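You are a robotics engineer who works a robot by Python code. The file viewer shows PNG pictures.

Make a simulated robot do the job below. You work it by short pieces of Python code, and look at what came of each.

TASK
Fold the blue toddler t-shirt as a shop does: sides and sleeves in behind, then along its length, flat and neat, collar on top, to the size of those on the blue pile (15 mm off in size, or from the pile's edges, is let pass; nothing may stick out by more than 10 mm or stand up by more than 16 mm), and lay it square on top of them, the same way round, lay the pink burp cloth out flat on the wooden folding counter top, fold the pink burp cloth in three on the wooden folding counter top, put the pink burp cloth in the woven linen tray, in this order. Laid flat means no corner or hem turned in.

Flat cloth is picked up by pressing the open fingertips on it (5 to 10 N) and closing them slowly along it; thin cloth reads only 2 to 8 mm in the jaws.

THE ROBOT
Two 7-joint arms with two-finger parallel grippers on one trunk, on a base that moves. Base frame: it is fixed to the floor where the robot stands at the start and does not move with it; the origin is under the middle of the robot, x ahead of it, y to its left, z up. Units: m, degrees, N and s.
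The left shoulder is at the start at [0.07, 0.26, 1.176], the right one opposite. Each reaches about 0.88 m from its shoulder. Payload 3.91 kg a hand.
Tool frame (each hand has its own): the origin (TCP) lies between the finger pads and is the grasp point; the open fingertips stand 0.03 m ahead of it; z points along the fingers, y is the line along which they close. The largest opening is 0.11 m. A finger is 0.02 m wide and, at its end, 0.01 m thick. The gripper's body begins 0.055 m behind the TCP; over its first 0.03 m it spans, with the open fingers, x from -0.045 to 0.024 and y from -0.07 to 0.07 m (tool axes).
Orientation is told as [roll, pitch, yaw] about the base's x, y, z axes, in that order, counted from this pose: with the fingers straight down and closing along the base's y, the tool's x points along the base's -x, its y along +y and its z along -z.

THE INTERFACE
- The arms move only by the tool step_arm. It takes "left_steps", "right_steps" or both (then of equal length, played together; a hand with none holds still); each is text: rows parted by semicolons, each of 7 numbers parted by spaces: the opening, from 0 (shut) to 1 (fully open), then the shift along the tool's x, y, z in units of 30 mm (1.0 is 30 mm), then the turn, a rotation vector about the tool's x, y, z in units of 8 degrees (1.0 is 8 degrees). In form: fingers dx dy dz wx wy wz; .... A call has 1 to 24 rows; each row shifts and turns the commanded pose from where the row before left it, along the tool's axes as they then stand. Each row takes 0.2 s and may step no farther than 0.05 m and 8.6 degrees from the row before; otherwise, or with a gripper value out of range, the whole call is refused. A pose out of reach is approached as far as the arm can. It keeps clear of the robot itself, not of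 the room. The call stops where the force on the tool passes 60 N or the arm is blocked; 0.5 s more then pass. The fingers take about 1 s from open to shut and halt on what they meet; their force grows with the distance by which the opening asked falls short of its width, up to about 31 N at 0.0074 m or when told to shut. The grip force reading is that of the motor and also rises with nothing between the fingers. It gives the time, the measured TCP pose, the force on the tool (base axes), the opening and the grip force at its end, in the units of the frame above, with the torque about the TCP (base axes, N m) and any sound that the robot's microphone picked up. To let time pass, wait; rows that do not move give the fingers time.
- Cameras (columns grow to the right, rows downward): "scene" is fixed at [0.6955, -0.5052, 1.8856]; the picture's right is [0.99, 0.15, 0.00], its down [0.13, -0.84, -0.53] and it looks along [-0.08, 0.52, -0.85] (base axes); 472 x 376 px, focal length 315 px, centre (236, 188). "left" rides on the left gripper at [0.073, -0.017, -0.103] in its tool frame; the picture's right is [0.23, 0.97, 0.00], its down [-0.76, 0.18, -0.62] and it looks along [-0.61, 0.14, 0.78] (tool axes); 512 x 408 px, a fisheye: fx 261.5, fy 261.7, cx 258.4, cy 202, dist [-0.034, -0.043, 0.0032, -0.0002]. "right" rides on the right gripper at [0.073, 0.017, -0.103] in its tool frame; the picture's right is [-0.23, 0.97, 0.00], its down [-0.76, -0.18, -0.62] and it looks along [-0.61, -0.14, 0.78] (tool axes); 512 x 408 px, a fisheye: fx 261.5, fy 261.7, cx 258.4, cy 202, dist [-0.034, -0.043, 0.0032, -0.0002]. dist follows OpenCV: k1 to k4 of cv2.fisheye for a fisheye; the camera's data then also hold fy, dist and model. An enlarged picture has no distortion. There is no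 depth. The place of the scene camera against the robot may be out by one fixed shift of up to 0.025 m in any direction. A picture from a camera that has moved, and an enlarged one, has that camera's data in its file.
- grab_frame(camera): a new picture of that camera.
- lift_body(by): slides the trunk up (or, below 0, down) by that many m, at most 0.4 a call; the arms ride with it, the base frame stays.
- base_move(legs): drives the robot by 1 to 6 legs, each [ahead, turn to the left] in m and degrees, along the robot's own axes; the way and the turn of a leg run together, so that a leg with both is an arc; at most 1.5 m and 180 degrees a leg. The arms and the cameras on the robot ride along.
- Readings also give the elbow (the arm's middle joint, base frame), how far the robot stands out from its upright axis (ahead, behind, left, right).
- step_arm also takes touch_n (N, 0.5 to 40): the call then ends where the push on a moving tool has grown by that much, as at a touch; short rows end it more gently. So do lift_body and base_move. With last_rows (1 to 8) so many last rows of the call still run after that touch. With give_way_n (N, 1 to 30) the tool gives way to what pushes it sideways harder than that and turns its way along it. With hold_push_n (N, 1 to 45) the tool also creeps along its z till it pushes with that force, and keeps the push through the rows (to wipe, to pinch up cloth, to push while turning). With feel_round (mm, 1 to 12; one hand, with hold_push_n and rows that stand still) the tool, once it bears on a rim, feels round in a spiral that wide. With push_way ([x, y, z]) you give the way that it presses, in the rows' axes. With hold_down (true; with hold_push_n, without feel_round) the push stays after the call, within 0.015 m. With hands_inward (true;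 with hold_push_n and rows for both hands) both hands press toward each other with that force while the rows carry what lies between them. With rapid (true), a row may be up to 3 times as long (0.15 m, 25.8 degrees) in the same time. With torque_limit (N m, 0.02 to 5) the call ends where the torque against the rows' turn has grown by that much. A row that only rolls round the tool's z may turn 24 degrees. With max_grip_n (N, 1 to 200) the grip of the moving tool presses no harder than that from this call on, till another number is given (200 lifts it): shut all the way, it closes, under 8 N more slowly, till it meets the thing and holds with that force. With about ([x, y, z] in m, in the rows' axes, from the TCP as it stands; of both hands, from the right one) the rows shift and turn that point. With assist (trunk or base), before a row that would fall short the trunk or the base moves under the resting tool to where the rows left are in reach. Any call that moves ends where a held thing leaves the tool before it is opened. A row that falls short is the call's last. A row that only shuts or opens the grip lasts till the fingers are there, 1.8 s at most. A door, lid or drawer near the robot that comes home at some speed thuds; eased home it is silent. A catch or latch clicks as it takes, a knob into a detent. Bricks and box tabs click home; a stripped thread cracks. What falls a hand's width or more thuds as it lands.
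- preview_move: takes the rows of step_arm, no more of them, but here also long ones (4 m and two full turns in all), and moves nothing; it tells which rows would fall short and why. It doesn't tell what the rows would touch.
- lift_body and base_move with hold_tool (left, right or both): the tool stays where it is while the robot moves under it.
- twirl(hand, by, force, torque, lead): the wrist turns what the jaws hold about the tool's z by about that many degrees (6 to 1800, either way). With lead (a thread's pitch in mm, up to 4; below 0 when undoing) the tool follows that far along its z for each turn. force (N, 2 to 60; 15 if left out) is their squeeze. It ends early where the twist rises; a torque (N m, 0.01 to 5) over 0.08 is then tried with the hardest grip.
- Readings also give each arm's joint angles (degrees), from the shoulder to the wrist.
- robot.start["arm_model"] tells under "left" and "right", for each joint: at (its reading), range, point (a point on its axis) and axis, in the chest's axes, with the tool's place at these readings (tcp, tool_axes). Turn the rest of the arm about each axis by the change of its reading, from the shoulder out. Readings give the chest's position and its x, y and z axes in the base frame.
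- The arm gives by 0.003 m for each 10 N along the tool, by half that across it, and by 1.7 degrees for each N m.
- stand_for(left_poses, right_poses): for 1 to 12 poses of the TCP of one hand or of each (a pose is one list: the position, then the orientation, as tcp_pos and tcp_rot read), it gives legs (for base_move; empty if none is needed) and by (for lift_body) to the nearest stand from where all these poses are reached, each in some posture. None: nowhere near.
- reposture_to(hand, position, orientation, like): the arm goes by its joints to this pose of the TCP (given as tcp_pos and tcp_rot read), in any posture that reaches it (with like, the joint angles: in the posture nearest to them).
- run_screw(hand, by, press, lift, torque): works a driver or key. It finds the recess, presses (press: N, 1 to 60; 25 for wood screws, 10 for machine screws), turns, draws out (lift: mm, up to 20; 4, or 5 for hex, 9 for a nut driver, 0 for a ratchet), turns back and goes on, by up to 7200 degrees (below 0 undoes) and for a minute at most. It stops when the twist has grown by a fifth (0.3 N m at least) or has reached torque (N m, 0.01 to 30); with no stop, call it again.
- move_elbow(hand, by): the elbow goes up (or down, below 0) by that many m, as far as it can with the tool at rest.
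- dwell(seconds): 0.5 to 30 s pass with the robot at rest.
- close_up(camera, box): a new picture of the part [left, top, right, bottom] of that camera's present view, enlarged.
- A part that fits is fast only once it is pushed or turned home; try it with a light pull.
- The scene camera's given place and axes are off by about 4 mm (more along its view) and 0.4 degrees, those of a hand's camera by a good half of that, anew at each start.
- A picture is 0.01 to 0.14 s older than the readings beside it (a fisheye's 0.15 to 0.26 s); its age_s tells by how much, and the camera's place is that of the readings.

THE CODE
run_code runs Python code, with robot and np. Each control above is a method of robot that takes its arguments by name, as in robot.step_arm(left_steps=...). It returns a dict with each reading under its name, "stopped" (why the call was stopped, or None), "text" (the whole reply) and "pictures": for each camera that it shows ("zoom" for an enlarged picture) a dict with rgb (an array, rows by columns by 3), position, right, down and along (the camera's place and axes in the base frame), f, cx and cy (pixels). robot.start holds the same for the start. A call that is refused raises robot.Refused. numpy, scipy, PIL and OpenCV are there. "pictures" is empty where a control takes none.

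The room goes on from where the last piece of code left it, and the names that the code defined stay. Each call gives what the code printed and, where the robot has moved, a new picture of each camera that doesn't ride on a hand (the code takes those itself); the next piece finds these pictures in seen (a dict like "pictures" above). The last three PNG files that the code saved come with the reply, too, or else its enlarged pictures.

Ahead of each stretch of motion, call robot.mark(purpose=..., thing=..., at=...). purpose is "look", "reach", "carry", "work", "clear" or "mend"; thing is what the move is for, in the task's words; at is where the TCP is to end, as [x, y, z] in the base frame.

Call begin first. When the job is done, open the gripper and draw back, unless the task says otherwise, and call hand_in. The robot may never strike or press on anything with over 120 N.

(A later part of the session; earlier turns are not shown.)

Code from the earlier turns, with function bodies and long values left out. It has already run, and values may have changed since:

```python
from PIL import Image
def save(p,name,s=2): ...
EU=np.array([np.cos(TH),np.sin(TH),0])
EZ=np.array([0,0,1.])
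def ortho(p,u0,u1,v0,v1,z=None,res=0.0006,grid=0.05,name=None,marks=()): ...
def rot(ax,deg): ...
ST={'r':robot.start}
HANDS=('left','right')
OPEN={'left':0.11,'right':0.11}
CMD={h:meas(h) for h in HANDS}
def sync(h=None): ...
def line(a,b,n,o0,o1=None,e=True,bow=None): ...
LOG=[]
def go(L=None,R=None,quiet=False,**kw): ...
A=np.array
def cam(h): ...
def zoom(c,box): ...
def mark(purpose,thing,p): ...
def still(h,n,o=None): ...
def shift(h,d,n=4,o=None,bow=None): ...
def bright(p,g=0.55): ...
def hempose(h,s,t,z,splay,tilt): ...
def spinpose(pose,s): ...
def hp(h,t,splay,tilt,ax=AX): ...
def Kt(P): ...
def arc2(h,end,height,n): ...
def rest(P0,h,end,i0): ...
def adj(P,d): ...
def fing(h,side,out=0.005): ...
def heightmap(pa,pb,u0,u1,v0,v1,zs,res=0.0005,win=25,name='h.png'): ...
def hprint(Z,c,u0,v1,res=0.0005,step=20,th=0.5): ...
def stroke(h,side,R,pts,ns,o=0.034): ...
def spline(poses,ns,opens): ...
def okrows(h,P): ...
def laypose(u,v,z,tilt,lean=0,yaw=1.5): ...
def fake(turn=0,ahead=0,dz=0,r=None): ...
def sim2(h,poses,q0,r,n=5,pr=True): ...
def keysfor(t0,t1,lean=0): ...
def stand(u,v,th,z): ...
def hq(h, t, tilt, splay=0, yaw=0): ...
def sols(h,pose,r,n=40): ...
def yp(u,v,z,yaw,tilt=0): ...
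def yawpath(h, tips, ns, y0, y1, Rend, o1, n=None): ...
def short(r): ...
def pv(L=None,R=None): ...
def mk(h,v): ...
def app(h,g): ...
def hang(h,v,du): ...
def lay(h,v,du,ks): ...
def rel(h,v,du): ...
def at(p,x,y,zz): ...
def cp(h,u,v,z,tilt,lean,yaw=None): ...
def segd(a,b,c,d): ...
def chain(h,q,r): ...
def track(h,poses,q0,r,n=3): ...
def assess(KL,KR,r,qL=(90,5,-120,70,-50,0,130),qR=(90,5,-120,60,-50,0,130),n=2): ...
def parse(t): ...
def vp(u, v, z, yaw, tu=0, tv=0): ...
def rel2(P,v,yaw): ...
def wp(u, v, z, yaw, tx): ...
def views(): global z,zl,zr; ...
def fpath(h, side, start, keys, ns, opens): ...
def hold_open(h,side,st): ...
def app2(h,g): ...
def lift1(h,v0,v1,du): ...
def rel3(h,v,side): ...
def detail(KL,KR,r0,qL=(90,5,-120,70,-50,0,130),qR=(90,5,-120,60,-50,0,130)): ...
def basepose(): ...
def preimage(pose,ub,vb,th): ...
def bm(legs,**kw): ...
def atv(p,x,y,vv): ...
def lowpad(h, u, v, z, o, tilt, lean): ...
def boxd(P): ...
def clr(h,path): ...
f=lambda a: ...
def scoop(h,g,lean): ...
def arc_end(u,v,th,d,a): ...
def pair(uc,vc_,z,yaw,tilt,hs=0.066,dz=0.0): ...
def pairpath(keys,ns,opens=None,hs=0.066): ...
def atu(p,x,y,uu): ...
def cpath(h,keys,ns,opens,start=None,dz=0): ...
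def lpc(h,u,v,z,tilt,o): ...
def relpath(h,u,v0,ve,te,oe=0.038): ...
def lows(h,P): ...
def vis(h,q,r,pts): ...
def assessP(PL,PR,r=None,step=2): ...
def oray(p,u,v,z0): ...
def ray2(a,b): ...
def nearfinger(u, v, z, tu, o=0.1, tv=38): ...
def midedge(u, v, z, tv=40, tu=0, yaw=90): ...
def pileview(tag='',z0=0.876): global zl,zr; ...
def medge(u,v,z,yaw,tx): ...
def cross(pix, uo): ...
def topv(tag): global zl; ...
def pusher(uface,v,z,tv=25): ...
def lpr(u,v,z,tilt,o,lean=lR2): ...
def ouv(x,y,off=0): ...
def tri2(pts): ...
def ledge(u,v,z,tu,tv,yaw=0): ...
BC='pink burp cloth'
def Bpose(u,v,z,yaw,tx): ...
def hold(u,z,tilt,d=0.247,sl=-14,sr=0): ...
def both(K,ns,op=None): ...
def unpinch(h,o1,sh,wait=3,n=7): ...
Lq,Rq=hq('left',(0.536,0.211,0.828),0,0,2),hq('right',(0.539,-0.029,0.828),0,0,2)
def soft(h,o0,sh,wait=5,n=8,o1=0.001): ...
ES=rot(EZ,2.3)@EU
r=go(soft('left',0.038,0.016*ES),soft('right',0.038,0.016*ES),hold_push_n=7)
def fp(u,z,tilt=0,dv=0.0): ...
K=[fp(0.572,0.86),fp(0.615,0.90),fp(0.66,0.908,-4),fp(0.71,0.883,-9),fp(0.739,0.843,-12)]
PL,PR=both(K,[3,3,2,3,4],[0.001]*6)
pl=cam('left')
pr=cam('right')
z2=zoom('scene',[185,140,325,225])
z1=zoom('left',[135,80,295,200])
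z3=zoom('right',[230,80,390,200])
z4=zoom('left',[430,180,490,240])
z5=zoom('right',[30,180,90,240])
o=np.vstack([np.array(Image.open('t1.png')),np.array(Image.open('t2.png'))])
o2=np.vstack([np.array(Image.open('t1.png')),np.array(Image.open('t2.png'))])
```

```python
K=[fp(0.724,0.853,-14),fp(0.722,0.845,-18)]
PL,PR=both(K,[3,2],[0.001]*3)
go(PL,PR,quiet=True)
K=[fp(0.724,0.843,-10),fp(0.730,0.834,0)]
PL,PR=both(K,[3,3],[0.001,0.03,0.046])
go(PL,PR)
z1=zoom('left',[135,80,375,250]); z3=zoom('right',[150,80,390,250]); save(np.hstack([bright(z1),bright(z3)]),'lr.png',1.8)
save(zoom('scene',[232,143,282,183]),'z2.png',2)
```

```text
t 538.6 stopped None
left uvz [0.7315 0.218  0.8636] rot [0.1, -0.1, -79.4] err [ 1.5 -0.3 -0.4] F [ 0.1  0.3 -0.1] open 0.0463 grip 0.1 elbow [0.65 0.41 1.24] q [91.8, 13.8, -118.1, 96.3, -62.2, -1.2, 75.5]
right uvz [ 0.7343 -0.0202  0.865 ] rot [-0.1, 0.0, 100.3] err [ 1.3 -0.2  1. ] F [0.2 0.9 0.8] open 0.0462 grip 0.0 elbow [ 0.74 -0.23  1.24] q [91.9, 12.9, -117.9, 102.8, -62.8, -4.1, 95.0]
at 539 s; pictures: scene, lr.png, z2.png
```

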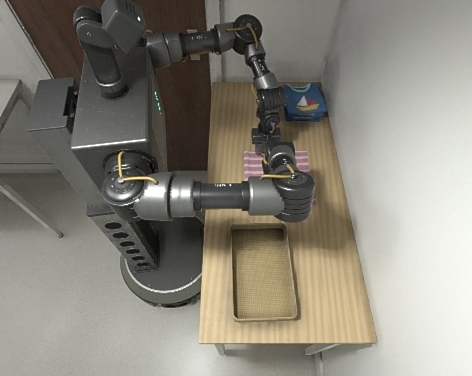

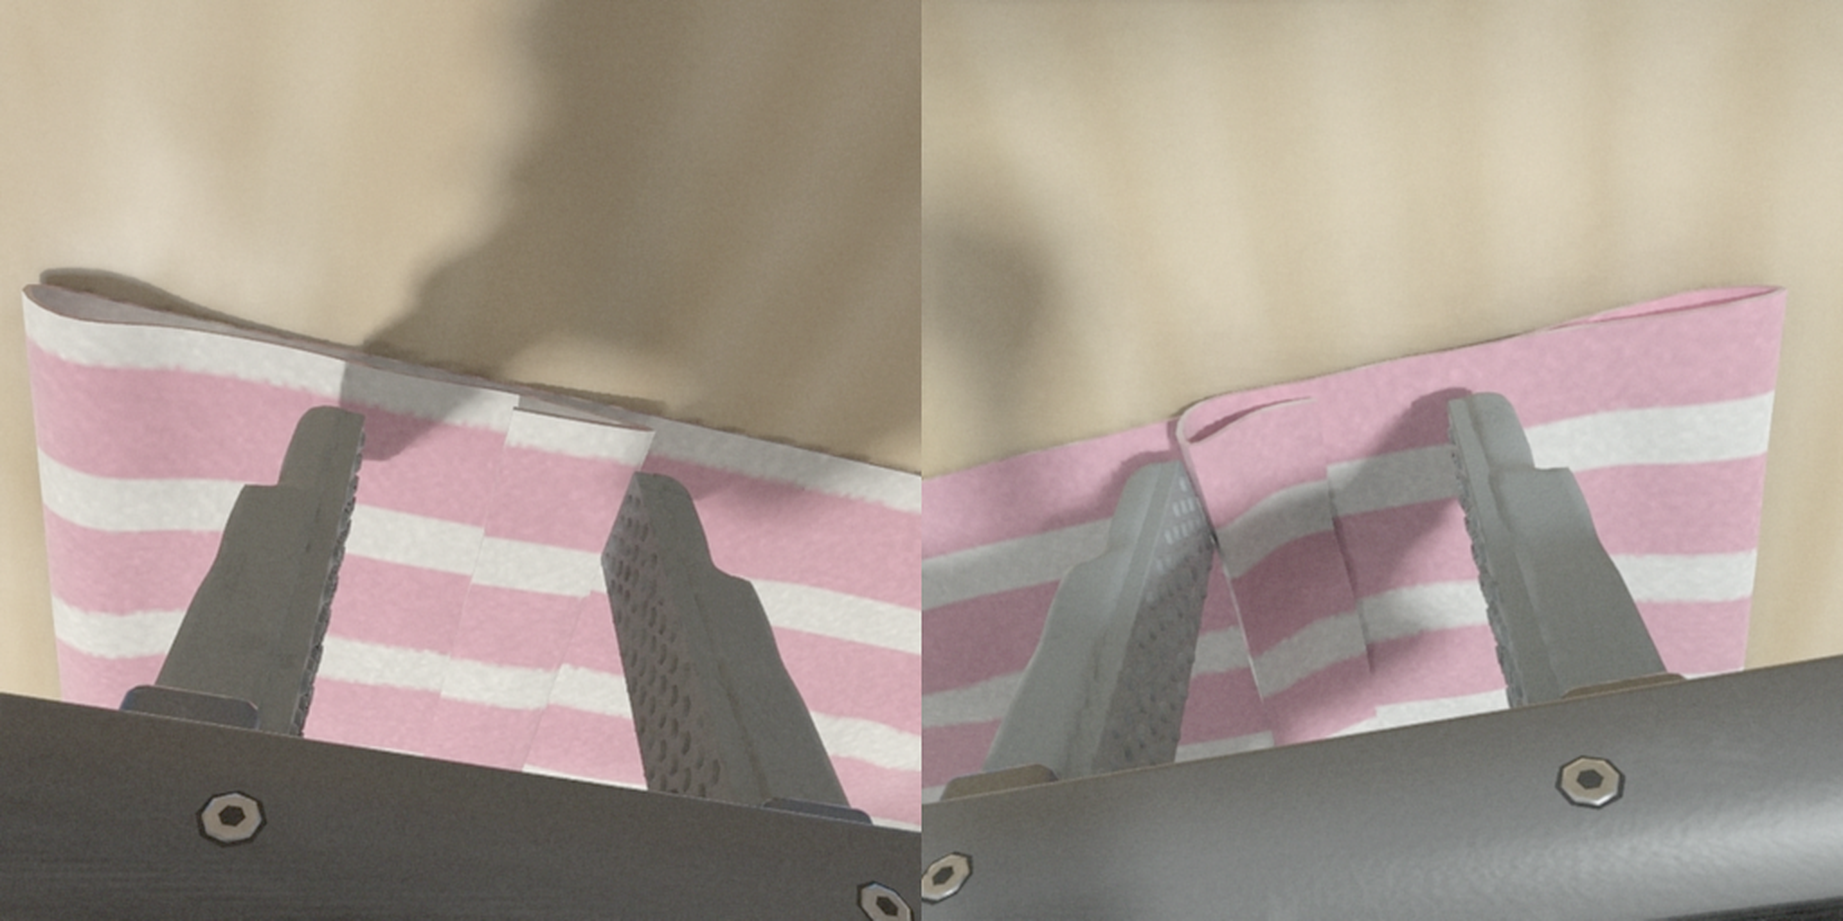

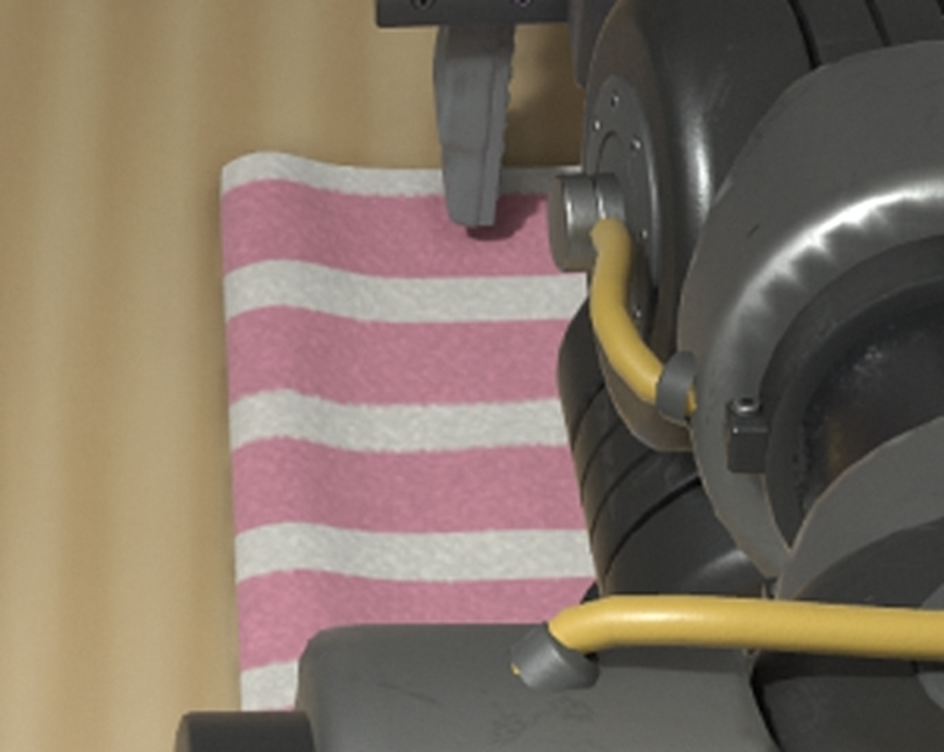

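```python
K=[fp(0.738,0.828),fp(0.775,0.8285)]
PL,PR=both(K,[2,6],[0.046]*3)
mark('work',BC,fp(0.80,0.83)[1][0])
go(PL,PR)
z1=zoom('left',[95,80,335,250]); z3=zoom('right',[190,80,430,250]); save(np.hstack([bright(z1),bright(z3)]),'lr.png',1.8)
save(zoom('scene',[232,143,292,193]),'z2.png',2)
```

```text
t 540.7 stopped None
left uvz [0.7765 0.2201 0.8584] rot [0.0, -0.1, -79.4] err [ 1.5 -0.1 -0.1] F [-0.1  0.3 -0.4] open 0.0463 grip 0.0 elbow [0.65 0.39 1.23] q [90.9, 10.7, -118.7, 83.8, -61.6, 3.8, 67.6]
right uvz [ 0.7795 -0.0187  0.8597] rot [0.1, 0.0, 100.3] err [ 1.5 -0.5  1.2] F [-0.1  0.5  0.6] open 0.0462 grip 0.0 elbow [ 0.74 -0.22  1.24] q [91.3, 12.1, -118.4, 92.0, -61.9, 0.4, 86.3]
at 541 s; pictures: scene, lr.png, z2.png
```

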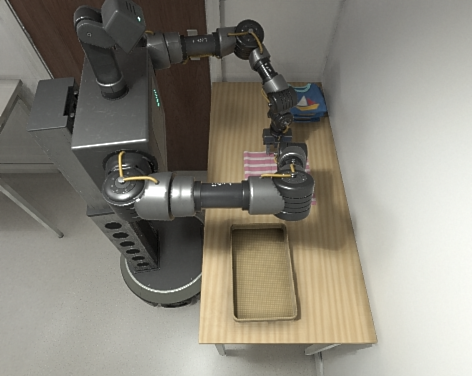

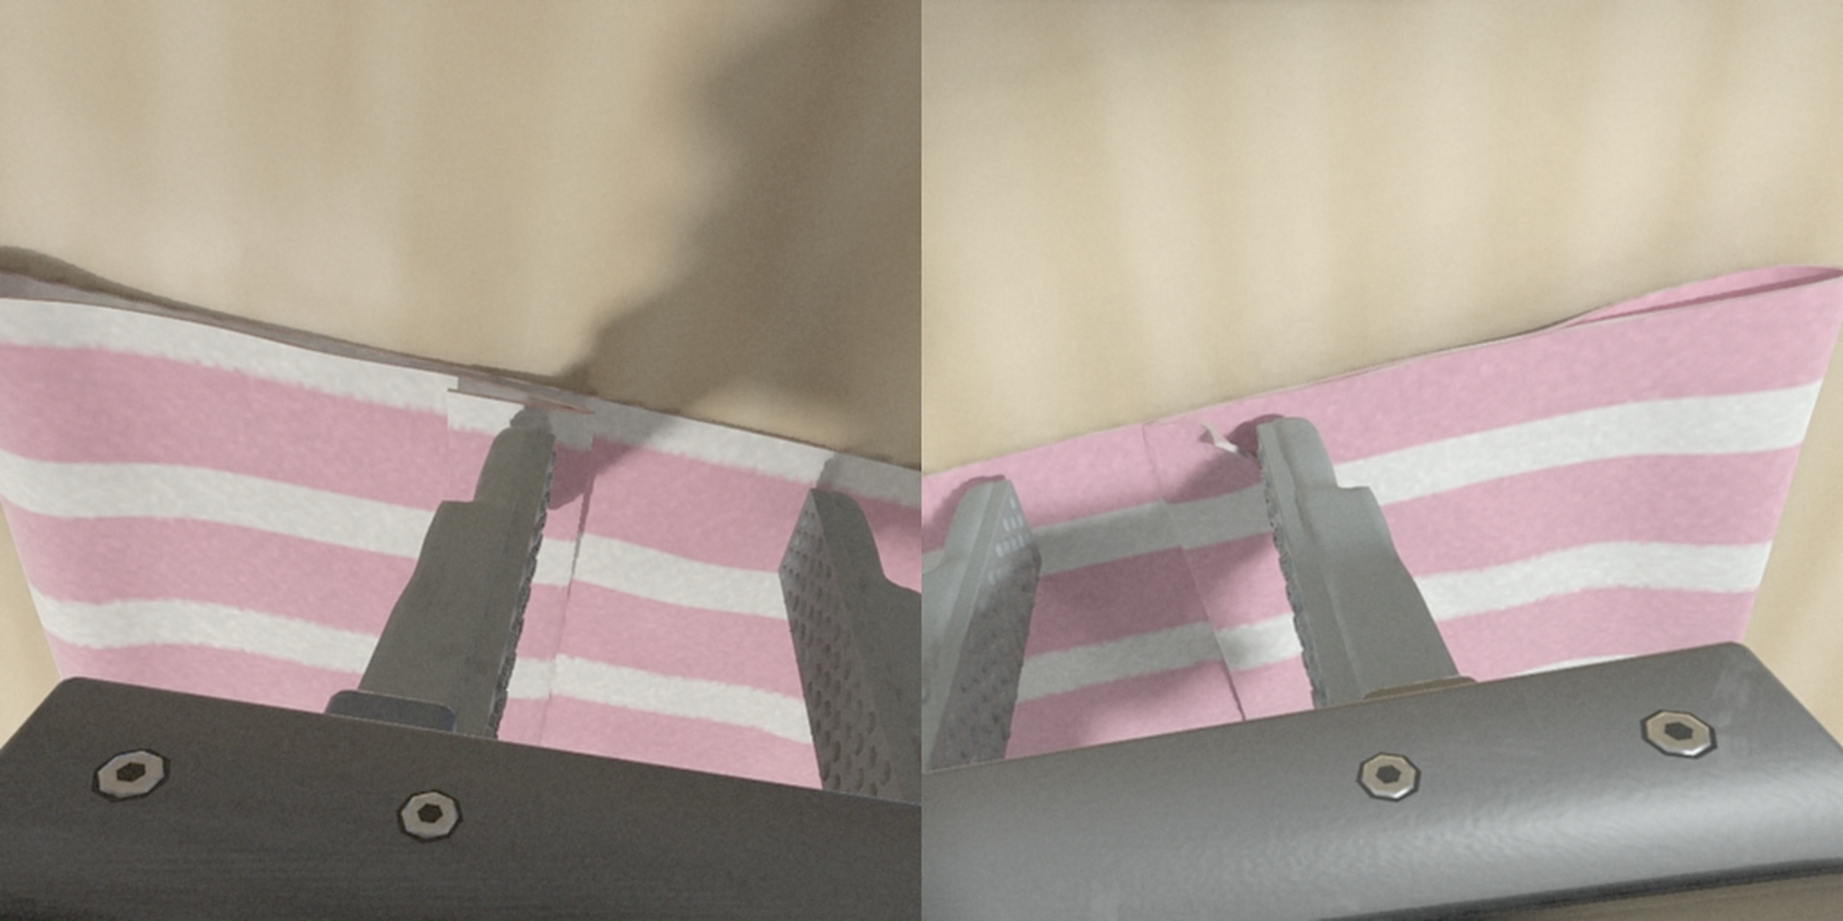

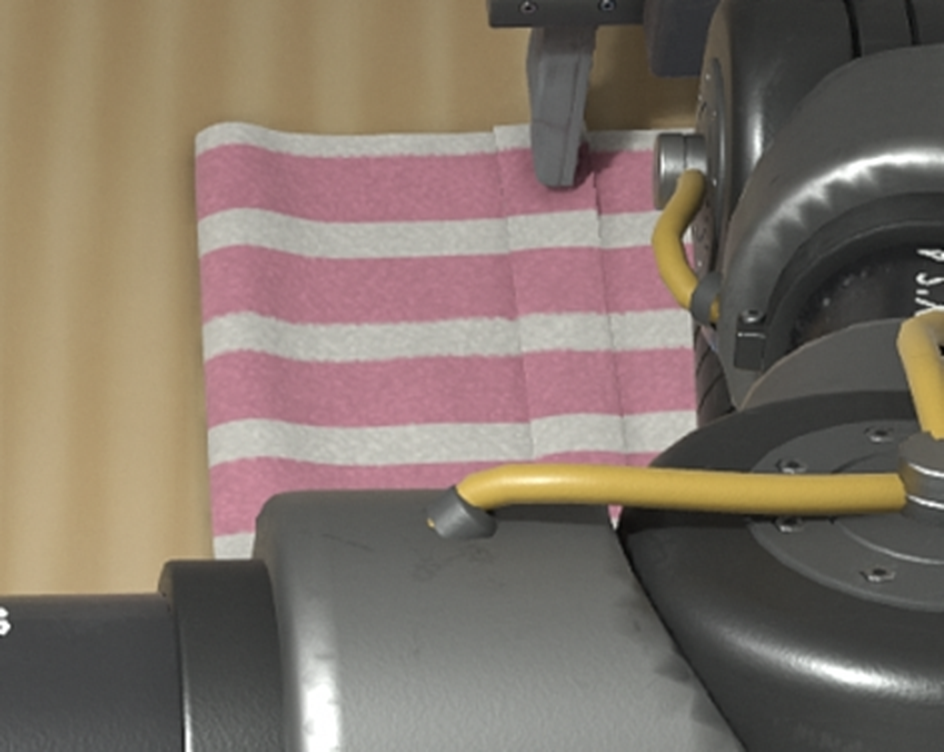

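```python
z3=zoom('right',[235,135,315,215]); save(bright(z3),'z3.png',2)
z1=zoom('left',[195,130,275,210]); save(bright(z1),'z1.png',2)
pl=cam('left'); pr=cam('right')
a1=ortho(pl,0.62,0.84,0.10,0.26,z=0.827,res=0.0003,grid=0.02,name='t1.png'); a2=ortho(pr,0.62,0.84,-0.06,0.10,z=0.827,res=0.0003,grid=0.02,name='t2.png')
o=np.vstack([np.array(Image.open('t1.png')),np.array(Image.open('t2.png'))])
save(o,'o1.png',1); save(bright(z3),'z3.png',2); save(bright(z1),'z1.png',2)
```

```text
at 541 s; pictures: o1.png, z3.png, z1.png
```

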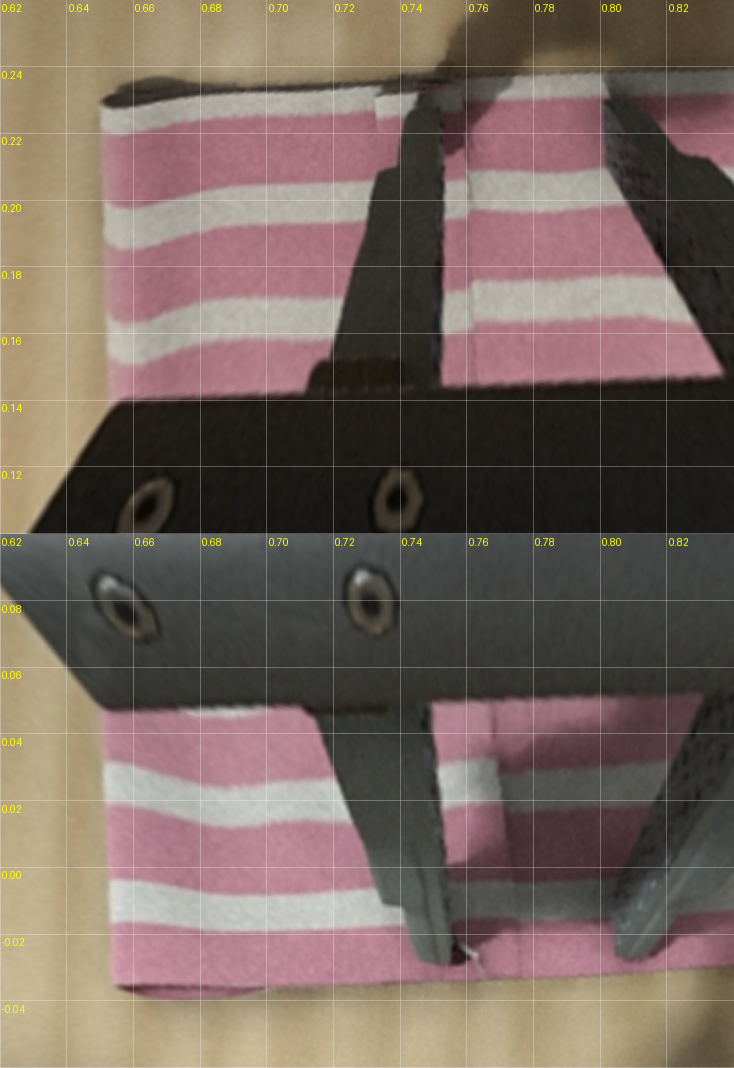

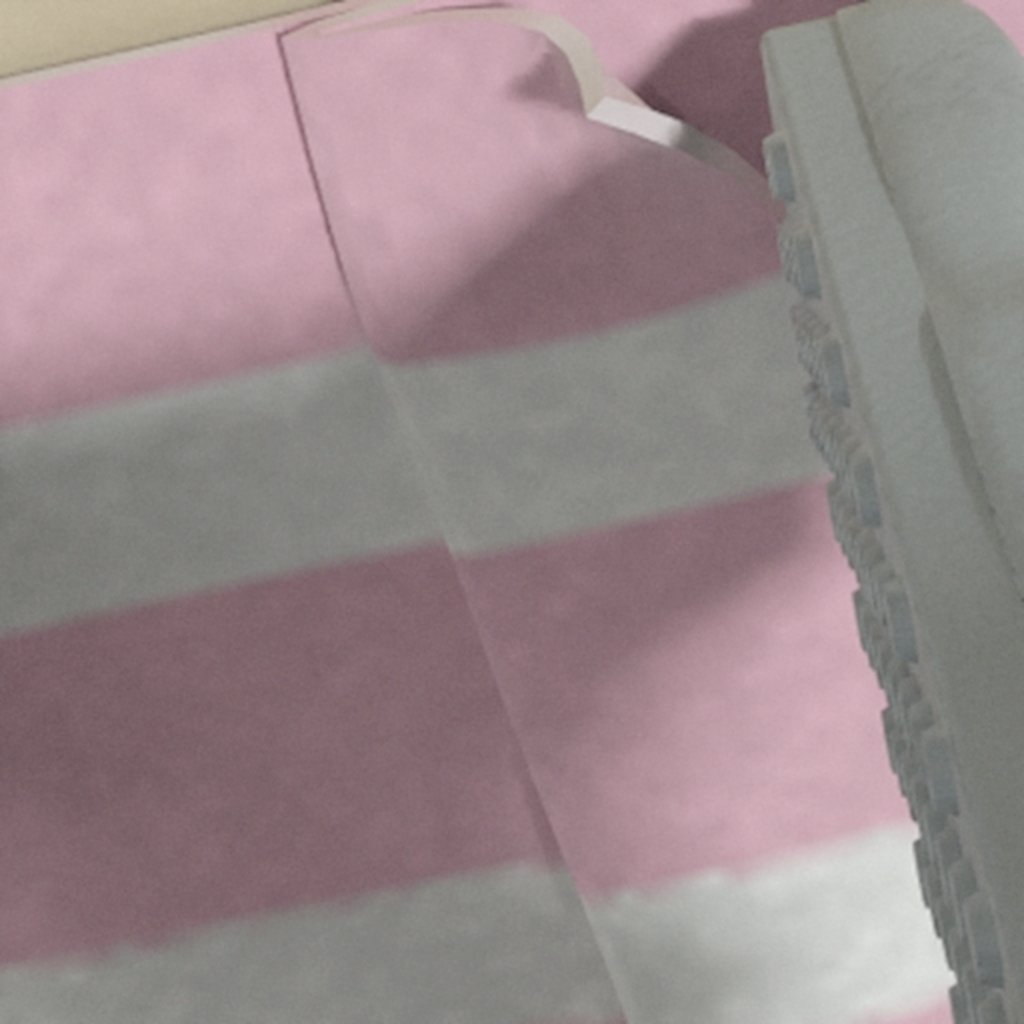

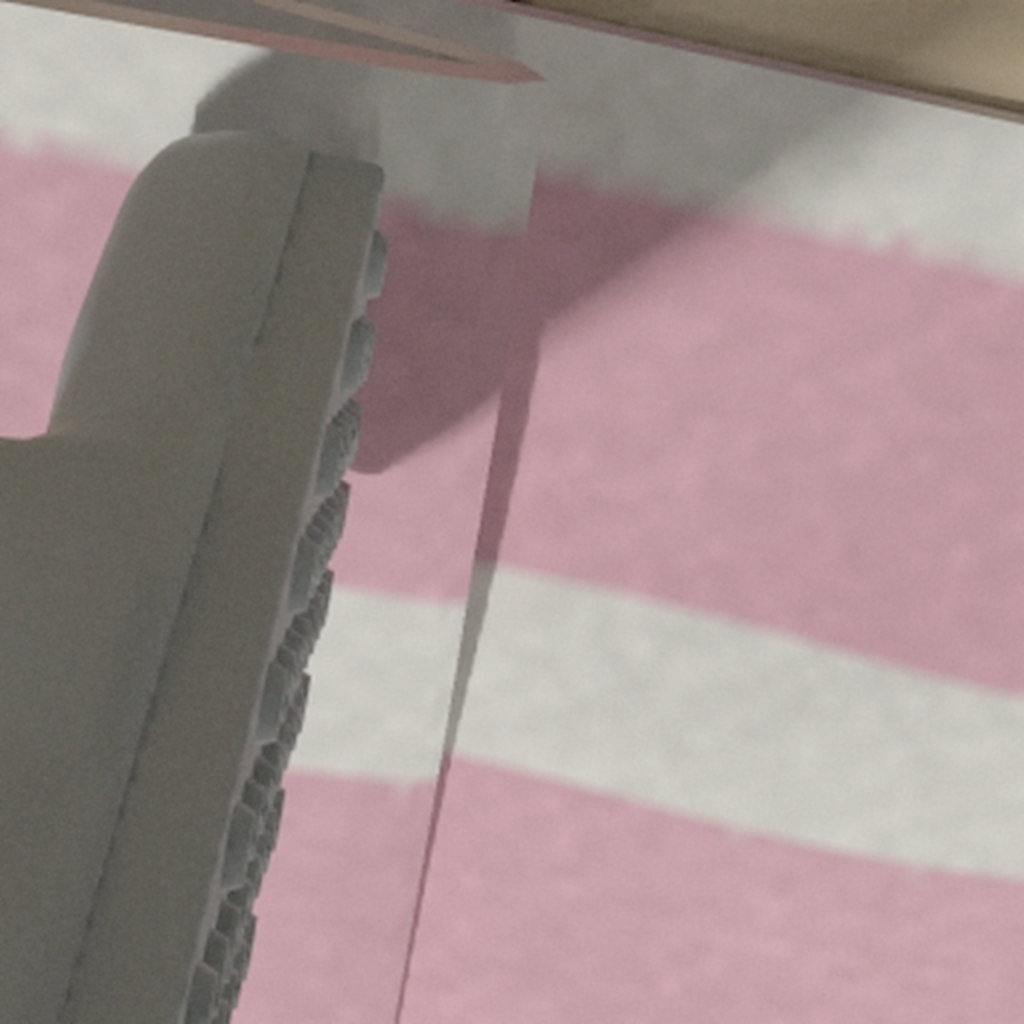

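```python
mark('mend',BC,fp(0.82,0.84)[1][0])
PR=spline([CMD['right'],fp(0.784,0.8375)[1],fp(0.797,0.840)[1],fp(0.822,0.835)[1]],[3,2,3],[0.046]*4)
PL=line(CMD['left'],fp(0.775,0.862)[0],3,0.046)
go(PL,PR)
z1=zoom('left',[95,80,335,250]); z3=zoom('right',[190,80,430,250]); save(np.hstack([bright(z1),bright(z3)]),'lr.png',1.8)
save(zoom('scene',[232,143,292,193]),'z2.png',2)
```

```text
t 542.6 stopped None
left uvz [0.7767 0.2203 0.8922] rot [0.0, -0.1, -79.4] err [1.7 0.2 0.2] F [ 0.   0.1 -0.4] open 0.0463 grip 0.1 elbow [0.65 0.39 1.26] q [94.4, 11.4, -117.9, 86.7, -63.2, 5.8, 69.3]
right uvz [ 0.826  -0.0165  0.8654] rot [0.2, 0.0, 100.3] err [ 1.  -0.2  0.4] F [-0.1  0.6  0.7] open 0.0462 grip 0.1 elbow [ 0.74 -0.21  1.24] q [91.2, 10.0, -119.1, 80.1, -61.7, 6.1, 77.9]
at 543 s; pictures: scene, lr.png, z2.png
```

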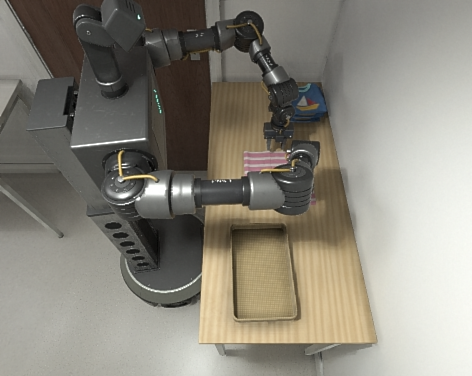

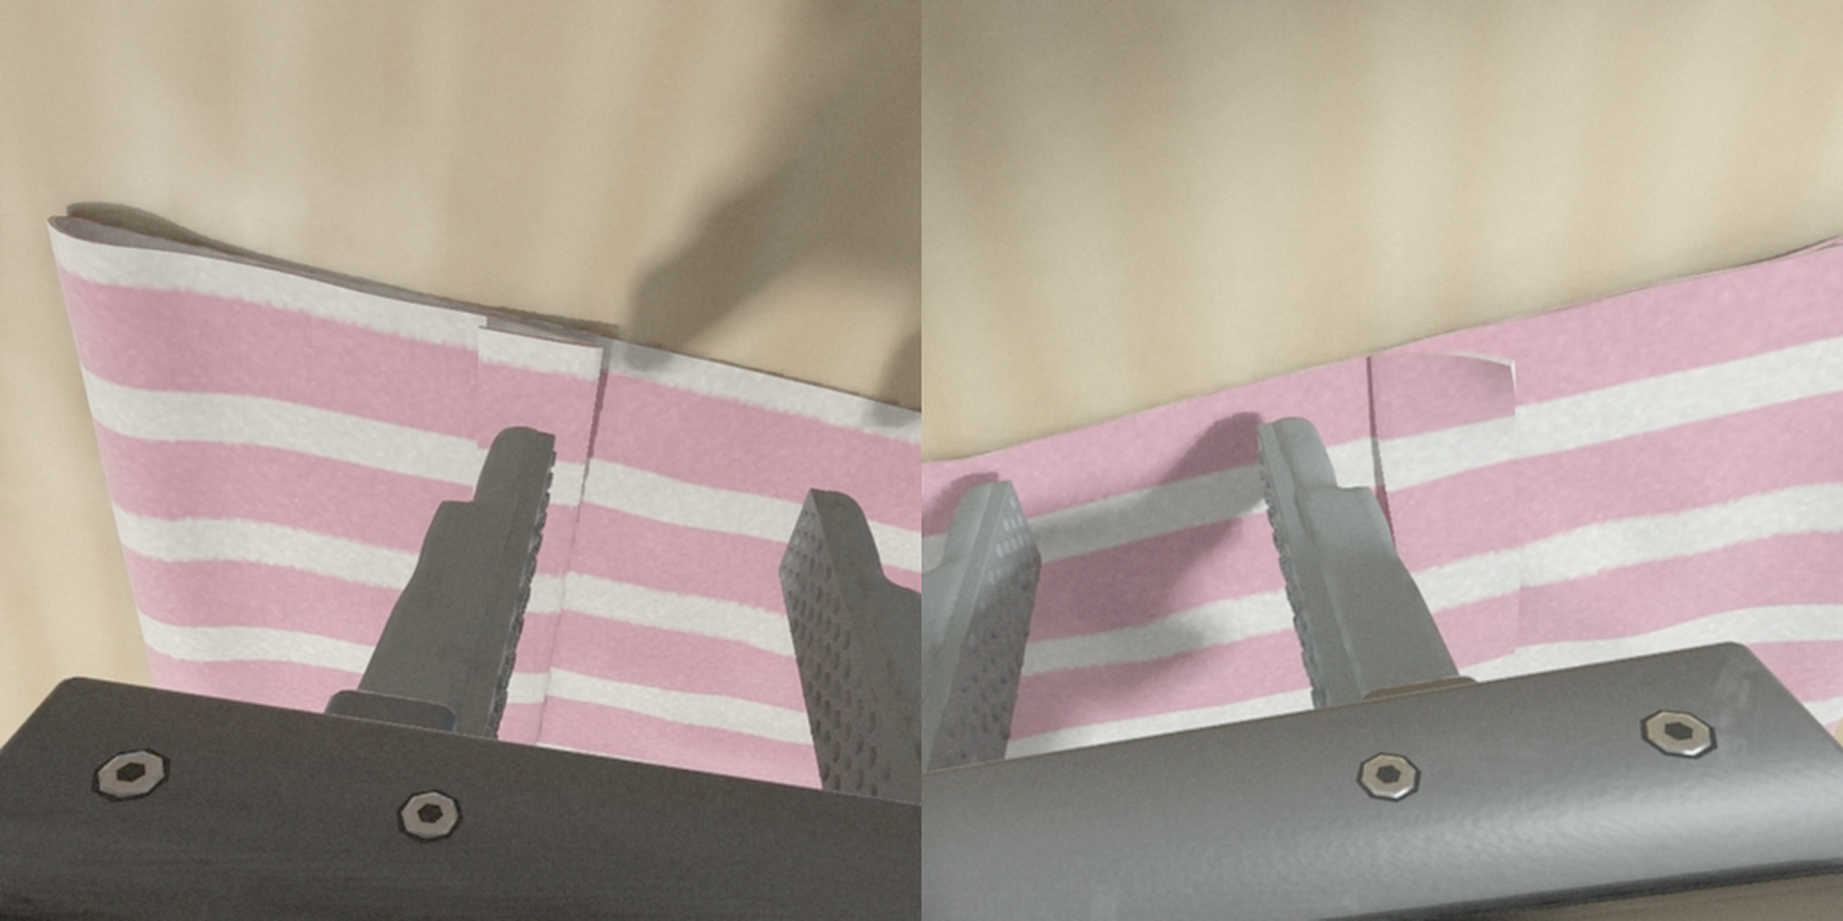

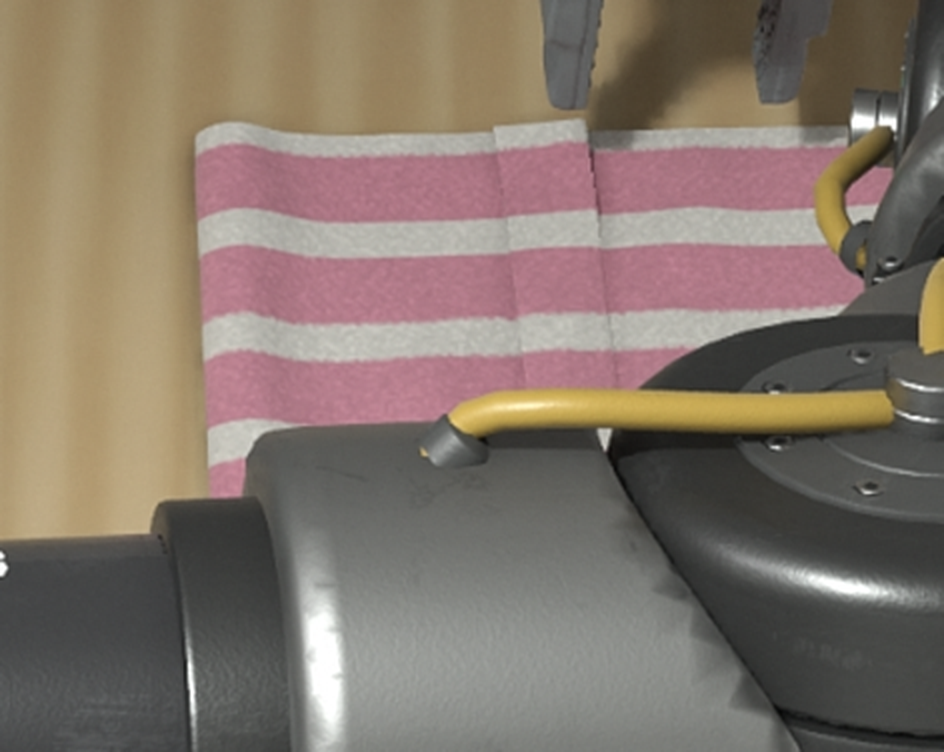

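```python
import linecache
ks=[k for k in linecache.cache if str(k).startswith('code')]
hit=[]
for k in ks:
    src=''.join(linecache.cache[k][2])
    if 'lowpad(' in src: hit.append((k,len(src),'go(' in src))
print(hit)
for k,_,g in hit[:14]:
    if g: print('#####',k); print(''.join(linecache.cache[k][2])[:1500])
```

```text
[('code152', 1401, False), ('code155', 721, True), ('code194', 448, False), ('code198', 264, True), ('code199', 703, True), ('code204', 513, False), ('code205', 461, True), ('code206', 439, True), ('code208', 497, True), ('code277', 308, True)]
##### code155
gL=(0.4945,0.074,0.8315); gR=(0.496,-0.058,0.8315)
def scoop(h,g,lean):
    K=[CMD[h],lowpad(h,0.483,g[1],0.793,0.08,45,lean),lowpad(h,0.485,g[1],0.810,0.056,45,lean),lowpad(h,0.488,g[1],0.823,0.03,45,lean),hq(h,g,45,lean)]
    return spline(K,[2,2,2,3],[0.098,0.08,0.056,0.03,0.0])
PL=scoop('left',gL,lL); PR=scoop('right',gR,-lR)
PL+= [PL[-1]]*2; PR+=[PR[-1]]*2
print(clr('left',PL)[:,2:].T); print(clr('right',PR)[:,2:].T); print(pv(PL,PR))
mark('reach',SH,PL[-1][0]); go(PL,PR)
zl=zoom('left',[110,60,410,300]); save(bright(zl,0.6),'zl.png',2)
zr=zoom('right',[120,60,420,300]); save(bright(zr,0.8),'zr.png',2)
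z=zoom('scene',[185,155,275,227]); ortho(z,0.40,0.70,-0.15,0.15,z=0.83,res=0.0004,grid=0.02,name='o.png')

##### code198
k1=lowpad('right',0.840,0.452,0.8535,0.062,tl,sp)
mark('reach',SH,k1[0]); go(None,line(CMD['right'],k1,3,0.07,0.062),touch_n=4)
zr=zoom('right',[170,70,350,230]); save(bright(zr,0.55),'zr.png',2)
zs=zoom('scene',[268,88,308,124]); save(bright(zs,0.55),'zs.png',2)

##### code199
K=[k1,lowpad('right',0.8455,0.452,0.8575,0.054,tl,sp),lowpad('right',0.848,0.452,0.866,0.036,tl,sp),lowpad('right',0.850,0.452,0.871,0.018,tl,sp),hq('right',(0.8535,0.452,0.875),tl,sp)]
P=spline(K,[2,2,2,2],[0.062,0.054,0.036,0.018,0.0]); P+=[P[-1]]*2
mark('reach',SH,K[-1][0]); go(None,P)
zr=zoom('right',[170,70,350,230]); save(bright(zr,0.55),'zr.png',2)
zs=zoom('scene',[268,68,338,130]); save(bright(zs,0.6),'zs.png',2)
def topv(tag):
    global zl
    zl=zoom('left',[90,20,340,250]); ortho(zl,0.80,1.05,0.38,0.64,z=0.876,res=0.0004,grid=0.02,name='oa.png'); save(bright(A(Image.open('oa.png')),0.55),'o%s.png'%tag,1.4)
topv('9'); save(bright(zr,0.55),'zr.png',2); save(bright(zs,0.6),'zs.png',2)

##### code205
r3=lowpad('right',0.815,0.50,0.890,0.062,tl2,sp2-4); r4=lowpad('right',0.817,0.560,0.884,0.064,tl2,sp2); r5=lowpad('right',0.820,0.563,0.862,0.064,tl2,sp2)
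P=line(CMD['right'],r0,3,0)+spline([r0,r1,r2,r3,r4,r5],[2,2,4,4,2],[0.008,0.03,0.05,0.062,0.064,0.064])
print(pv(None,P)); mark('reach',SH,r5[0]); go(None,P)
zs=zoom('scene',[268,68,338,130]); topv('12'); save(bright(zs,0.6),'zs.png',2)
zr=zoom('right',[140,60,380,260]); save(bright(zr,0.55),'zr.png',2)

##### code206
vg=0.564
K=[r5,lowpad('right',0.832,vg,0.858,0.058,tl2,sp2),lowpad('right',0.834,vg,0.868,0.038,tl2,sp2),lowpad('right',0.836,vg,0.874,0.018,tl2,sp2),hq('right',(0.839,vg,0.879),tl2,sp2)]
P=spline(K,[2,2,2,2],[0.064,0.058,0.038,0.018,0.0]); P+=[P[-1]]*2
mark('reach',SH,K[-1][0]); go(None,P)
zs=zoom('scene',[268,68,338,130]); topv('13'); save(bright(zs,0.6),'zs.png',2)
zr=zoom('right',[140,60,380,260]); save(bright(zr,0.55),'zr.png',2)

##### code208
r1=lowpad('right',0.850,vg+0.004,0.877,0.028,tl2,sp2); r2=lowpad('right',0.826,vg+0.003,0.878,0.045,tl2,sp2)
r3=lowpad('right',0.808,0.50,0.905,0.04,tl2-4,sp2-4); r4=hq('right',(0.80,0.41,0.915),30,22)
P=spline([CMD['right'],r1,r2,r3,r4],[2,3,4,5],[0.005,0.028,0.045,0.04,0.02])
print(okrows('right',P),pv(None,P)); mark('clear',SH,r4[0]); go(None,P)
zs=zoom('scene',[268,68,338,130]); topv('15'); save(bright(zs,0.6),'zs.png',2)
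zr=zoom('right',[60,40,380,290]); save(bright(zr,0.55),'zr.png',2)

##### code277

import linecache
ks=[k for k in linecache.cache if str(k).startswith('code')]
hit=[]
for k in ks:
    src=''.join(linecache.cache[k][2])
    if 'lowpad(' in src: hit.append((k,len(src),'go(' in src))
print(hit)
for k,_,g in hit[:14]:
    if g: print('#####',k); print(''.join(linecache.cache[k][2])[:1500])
at 543 s; pictures: none, as the robot has not moved
```

```python
vL,vR=0.212,-0.026
for ub in(0.04,0.08,0.11,0.14):
  for cz in(1.24,1.30,1.36):
    r0=stand(ub,0.024-0.143*(0.255-ub),8.1,cz)
    KL=[hq('left',(0.44,vL,0.88),10),lowpad('left',0.46,vL,0.80,0.06,45,0),lowpad('left',0.487,vL,0.80,0.06,45,0),hq('left',(0.495,vL,0.828),45),hq('left',(0.54,vL,0.98),15)]
    KR=[hq('right',(0.44,vR,0.88),10),lowpad('right',0.46,vR,0.80,0.06,45,0),lowpad('right',0.487,vR,0.80,0.06,45,0),hq('right',(0.495,vR,0.828),45),hq('right',(0.54,vR,0.98),15)]
    s_,a,b=assess(KL,KR,r0)
    out=[]
    for ur,tl in((0.66,-10),(0.70,0),(0.74,0)):
        s2,a2,b2=assess([KL[-1],hq('left',(ur,vL,0.835),tl)],[KR[-1],hq('right',(ur,vR,0.835),tl)],r0,a[-1][0],b[-1][0]); out.append((float(s2['eL']),float(s2['eR'])))
    print(ub,cz,{k:float(v) for k,v in s_.items()},np.round(a[2][0]),np.round(b[2][0]),out)
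```

```text
0.04 1.24 {'eL': 0.0002, 'eR': 0.0179, 'mL': 2.0, 'mR': 0.0, 'd': 0.035, 'wall': 0.192} [  84.    5. -138.  125.  -82.  -73.  130.] [  89.  -23. -144.  118.  -84.  -45.  164.] [(0.0118, 0.0001), (0.0002, 0.0001), (0.0453, 0.0074)]
0.04 1.3 {'eL': 0.0001, 'eR': 0.0138, 'mL': 1.0, 'mR': 0.0, 'd': 0.094, 'wall': 0.148} [  79.   18. -146.  117.   -7.  -76.   53.] [  79.  -23. -147.  107.  -84.  -48.  159.] [(0.0283, 0.0001), (0.0218, 0.0002), (0.0577, 0.0291)]
0.04 1.36 {'eL': 0.0001, 'eR': 0.0018, 'mL': 10.0, 'mR': 0.0, 'd': 0.102, 'wall': 0.152} [  57.   28. -133.  106.   35.  -68.   -2.] [  67.  -18. -147.   94.  -84.  -58.  151.] [(0.0497, 0.0164), (0.0392, 0.0092), (0.0761, 0.0462)]
0.08 1.24 {'eL': 0.0204, 'eR': 0.0435, 'mL': 0.0, 'mR': 0.0, 'd': 0.036, 'wall': 0.21} [  85.   -3. -147.  129.  -84.  -72.  145.] [  89.  -23. -144.  125.  -84.  -46.  172.] [(0.0001, 0.0), (0.0, 0.0), (0.0005, 0.0)]
0.08 1.3 {'eL': 0.0001, 'eR': 0.0472, 'mL': 3.0, 'mR': 0.0, 'd': 0.07, 'wall': 0.205} [  69.   18. -128.  120.  -63.  -84.   94.] [  81.  -23. -147.  117.  -84.  -49.  172.] [(0.0002, 0.0), (0.0001, 0.0), (0.019, 0.0001)]
0.08 1.36 {'eL': 0.0121, 'eR': 0.0235, 'mL': 0.0, 'mR': 0.0, 'd': 0.042, 'wall': 0.158} [  70.    4. -147.  110.  -52.  -81.  105.] [  66.  -18. -147.   98.  -84.  -58.  153.] [(0.0113, 0.0001), (0.0113, 0.0), (0.016, 0.0062)]
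0.11 1.24 {'eL': 0.0721, 'eR': 0.0584, 'mL': 0.0, 'mR': 0.0, 'd': -0.012, 'wall': 0.214} [  94.  -22. -147.  137.  -84.  -51.  172.] [  89.  -23. -143.  127.  -84.  -45.  172.] [(0.0, 0.0), (0.0, 0.0), (0.0001, 0.0)]
0.11 1.3 {'eL': 0.0559, 'eR': 0.056, 'mL': 0.0, 'mR': 0.0, 'd': 0.047, 'wall': 0.178} [  58.   25. -115.  124.  -63.  -91.   81.] [  80.  -23. -147.  118.  -84.  -49.  172.] [(0.0559, 0.0), (0.0559, 0.0), (0.0559, 0.0)]
0.11 1.36 {'eL': 0.0075, 'eR': 0.0703, 'mL': 0.0, 'mR': 0.0, 'd': 0.026, 'wall': 0.208} [  64.    5. -143.  111.  -72.  -86.  121.] [  73.  -23. -147.  110.  -84.  -49.  172.] [(0.0001, 0.0), (0.0, 0.0), (0.0107, 0.0001)]
0.14 1.24 {'eL': 0.0754, 'eR': 0.0745, 'mL': 0.0, 'mR': 0.0, 'd': -0.013, 'wall': 0.237} [  93.  -23. -147.  139.  -84.  -51.  172.] [  88.  -23. -141.  129.  -84.  -44.  172.] [(0.0001, 0.0001), (0.0001, 0.0001), (0.0001, 0.0001)]
0.14 1.3 {'eL': 0.0473, 'eR': 0.0685, 'mL': 0.0, 'mR': 0.0, 'd': 0.027, 'wall': 0.143} [  51.   28. -112.  127.  -60.  -97.   73.] [  78.  -23. -147.  120.  -84.  -49.  172.] [(0.0473, 0.0), (0.0473, 0.0), (0.0473, 0.0)]
0.14 1.36 {'eL': 0.0002, 'eR': 0.0565, 'mL': 6.0, 'mR': 0.0, 'd': 0.014, 'wall': 0.218} [  58.   13. -134.  114.  -66.  -93.  103.] [  67.  -23. -147.  102.  -84.  -50.  158.] [(0.0, 0.0), (0.0, 0.0), (0.0001, 0.0)]
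at 543 s; pictures: none, as the robot has not moved
```

```python
sync(); OPEN['left']=0.046; OPEN['right']=0.046
Lq,Rq=hq('left',(0.745,0.211,0.829),-0.7,0,2),hq('right',(0.748,-0.011,0.829),-0.7,0,2)
mark('work',BC,Rq[0]-0.183*EU)
PL=spline([CMD['left'],hq('left',(0.75,0.212,0.852),-0.7,0,2),Lq],[5,3],[0.046,0.10,0.10]); PR=spline([CMD['right'],hq('right',(0.80,-0.014,0.857),0,0,2),hq('right',(0.753,-0.011,0.85),-0.7,0,2),Rq],[2,3,3],[0.046,0.065,0.10,0.10])
go(PL,PR,quiet=True)
r=go(still('left',4)+shift('left',-0.05*EU,6),still('right',4)+shift('right',-0.05*EU,6),hold_push_n=5)
def strips(u0,u1,z=0.825,name='o1.png',vl=(0.14,0.27),vr=(-0.08,0.05),res=0.0004):
    global pl,pr
    pl=cam('left'); pr=cam('right')
    ortho(pl,u0,u1,*vl,z=z,res=res,grid=0.02,name='t1.png'); ortho(pr,u0,u1,*vr,z=z,res=res,grid=0.02,name='t2.png')
    o=np.vstack([np.array(Image.open('t1.png')),np.array(Image.open('t2.png'))]); save(bright(o,0.75),name,1.3); return o
o=strips(0.56,0.92)
save(np.hstack([bright(pl),bright(pr)]),'lr.png',1.6); save(zoom('scene',[195,140,325,225]),'z2.png',2)
```

```text
t 547.0 stopped None
left uvz [0.6957 0.2108 0.8523] rot [-0.3, -0.1, -79.4] err [ 0.4 -0.2 -6.7] F [1.3 0.4 4.4] open 0.1 grip 0.1 elbow [0.64 0.41 1.23] q [89.1, 14.6, -117.0, 102.4, -63.4, -6.1, 80.2]
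right uvz [ 0.699  -0.0122  0.8523] rot [0.4, 0.0, 100.7] err [ 0.6 -1.2 -6.7] F [1.4 0.7 5.5] open 0.0998 grip 0.0 elbow [ 0.74 -0.22  1.22] q [88.4, 11.6, -116.4, 106.6, -64.6, -8.5, 99.5]
at 547 s; pictures: scene, o1.png, lr.png, z2.png
```

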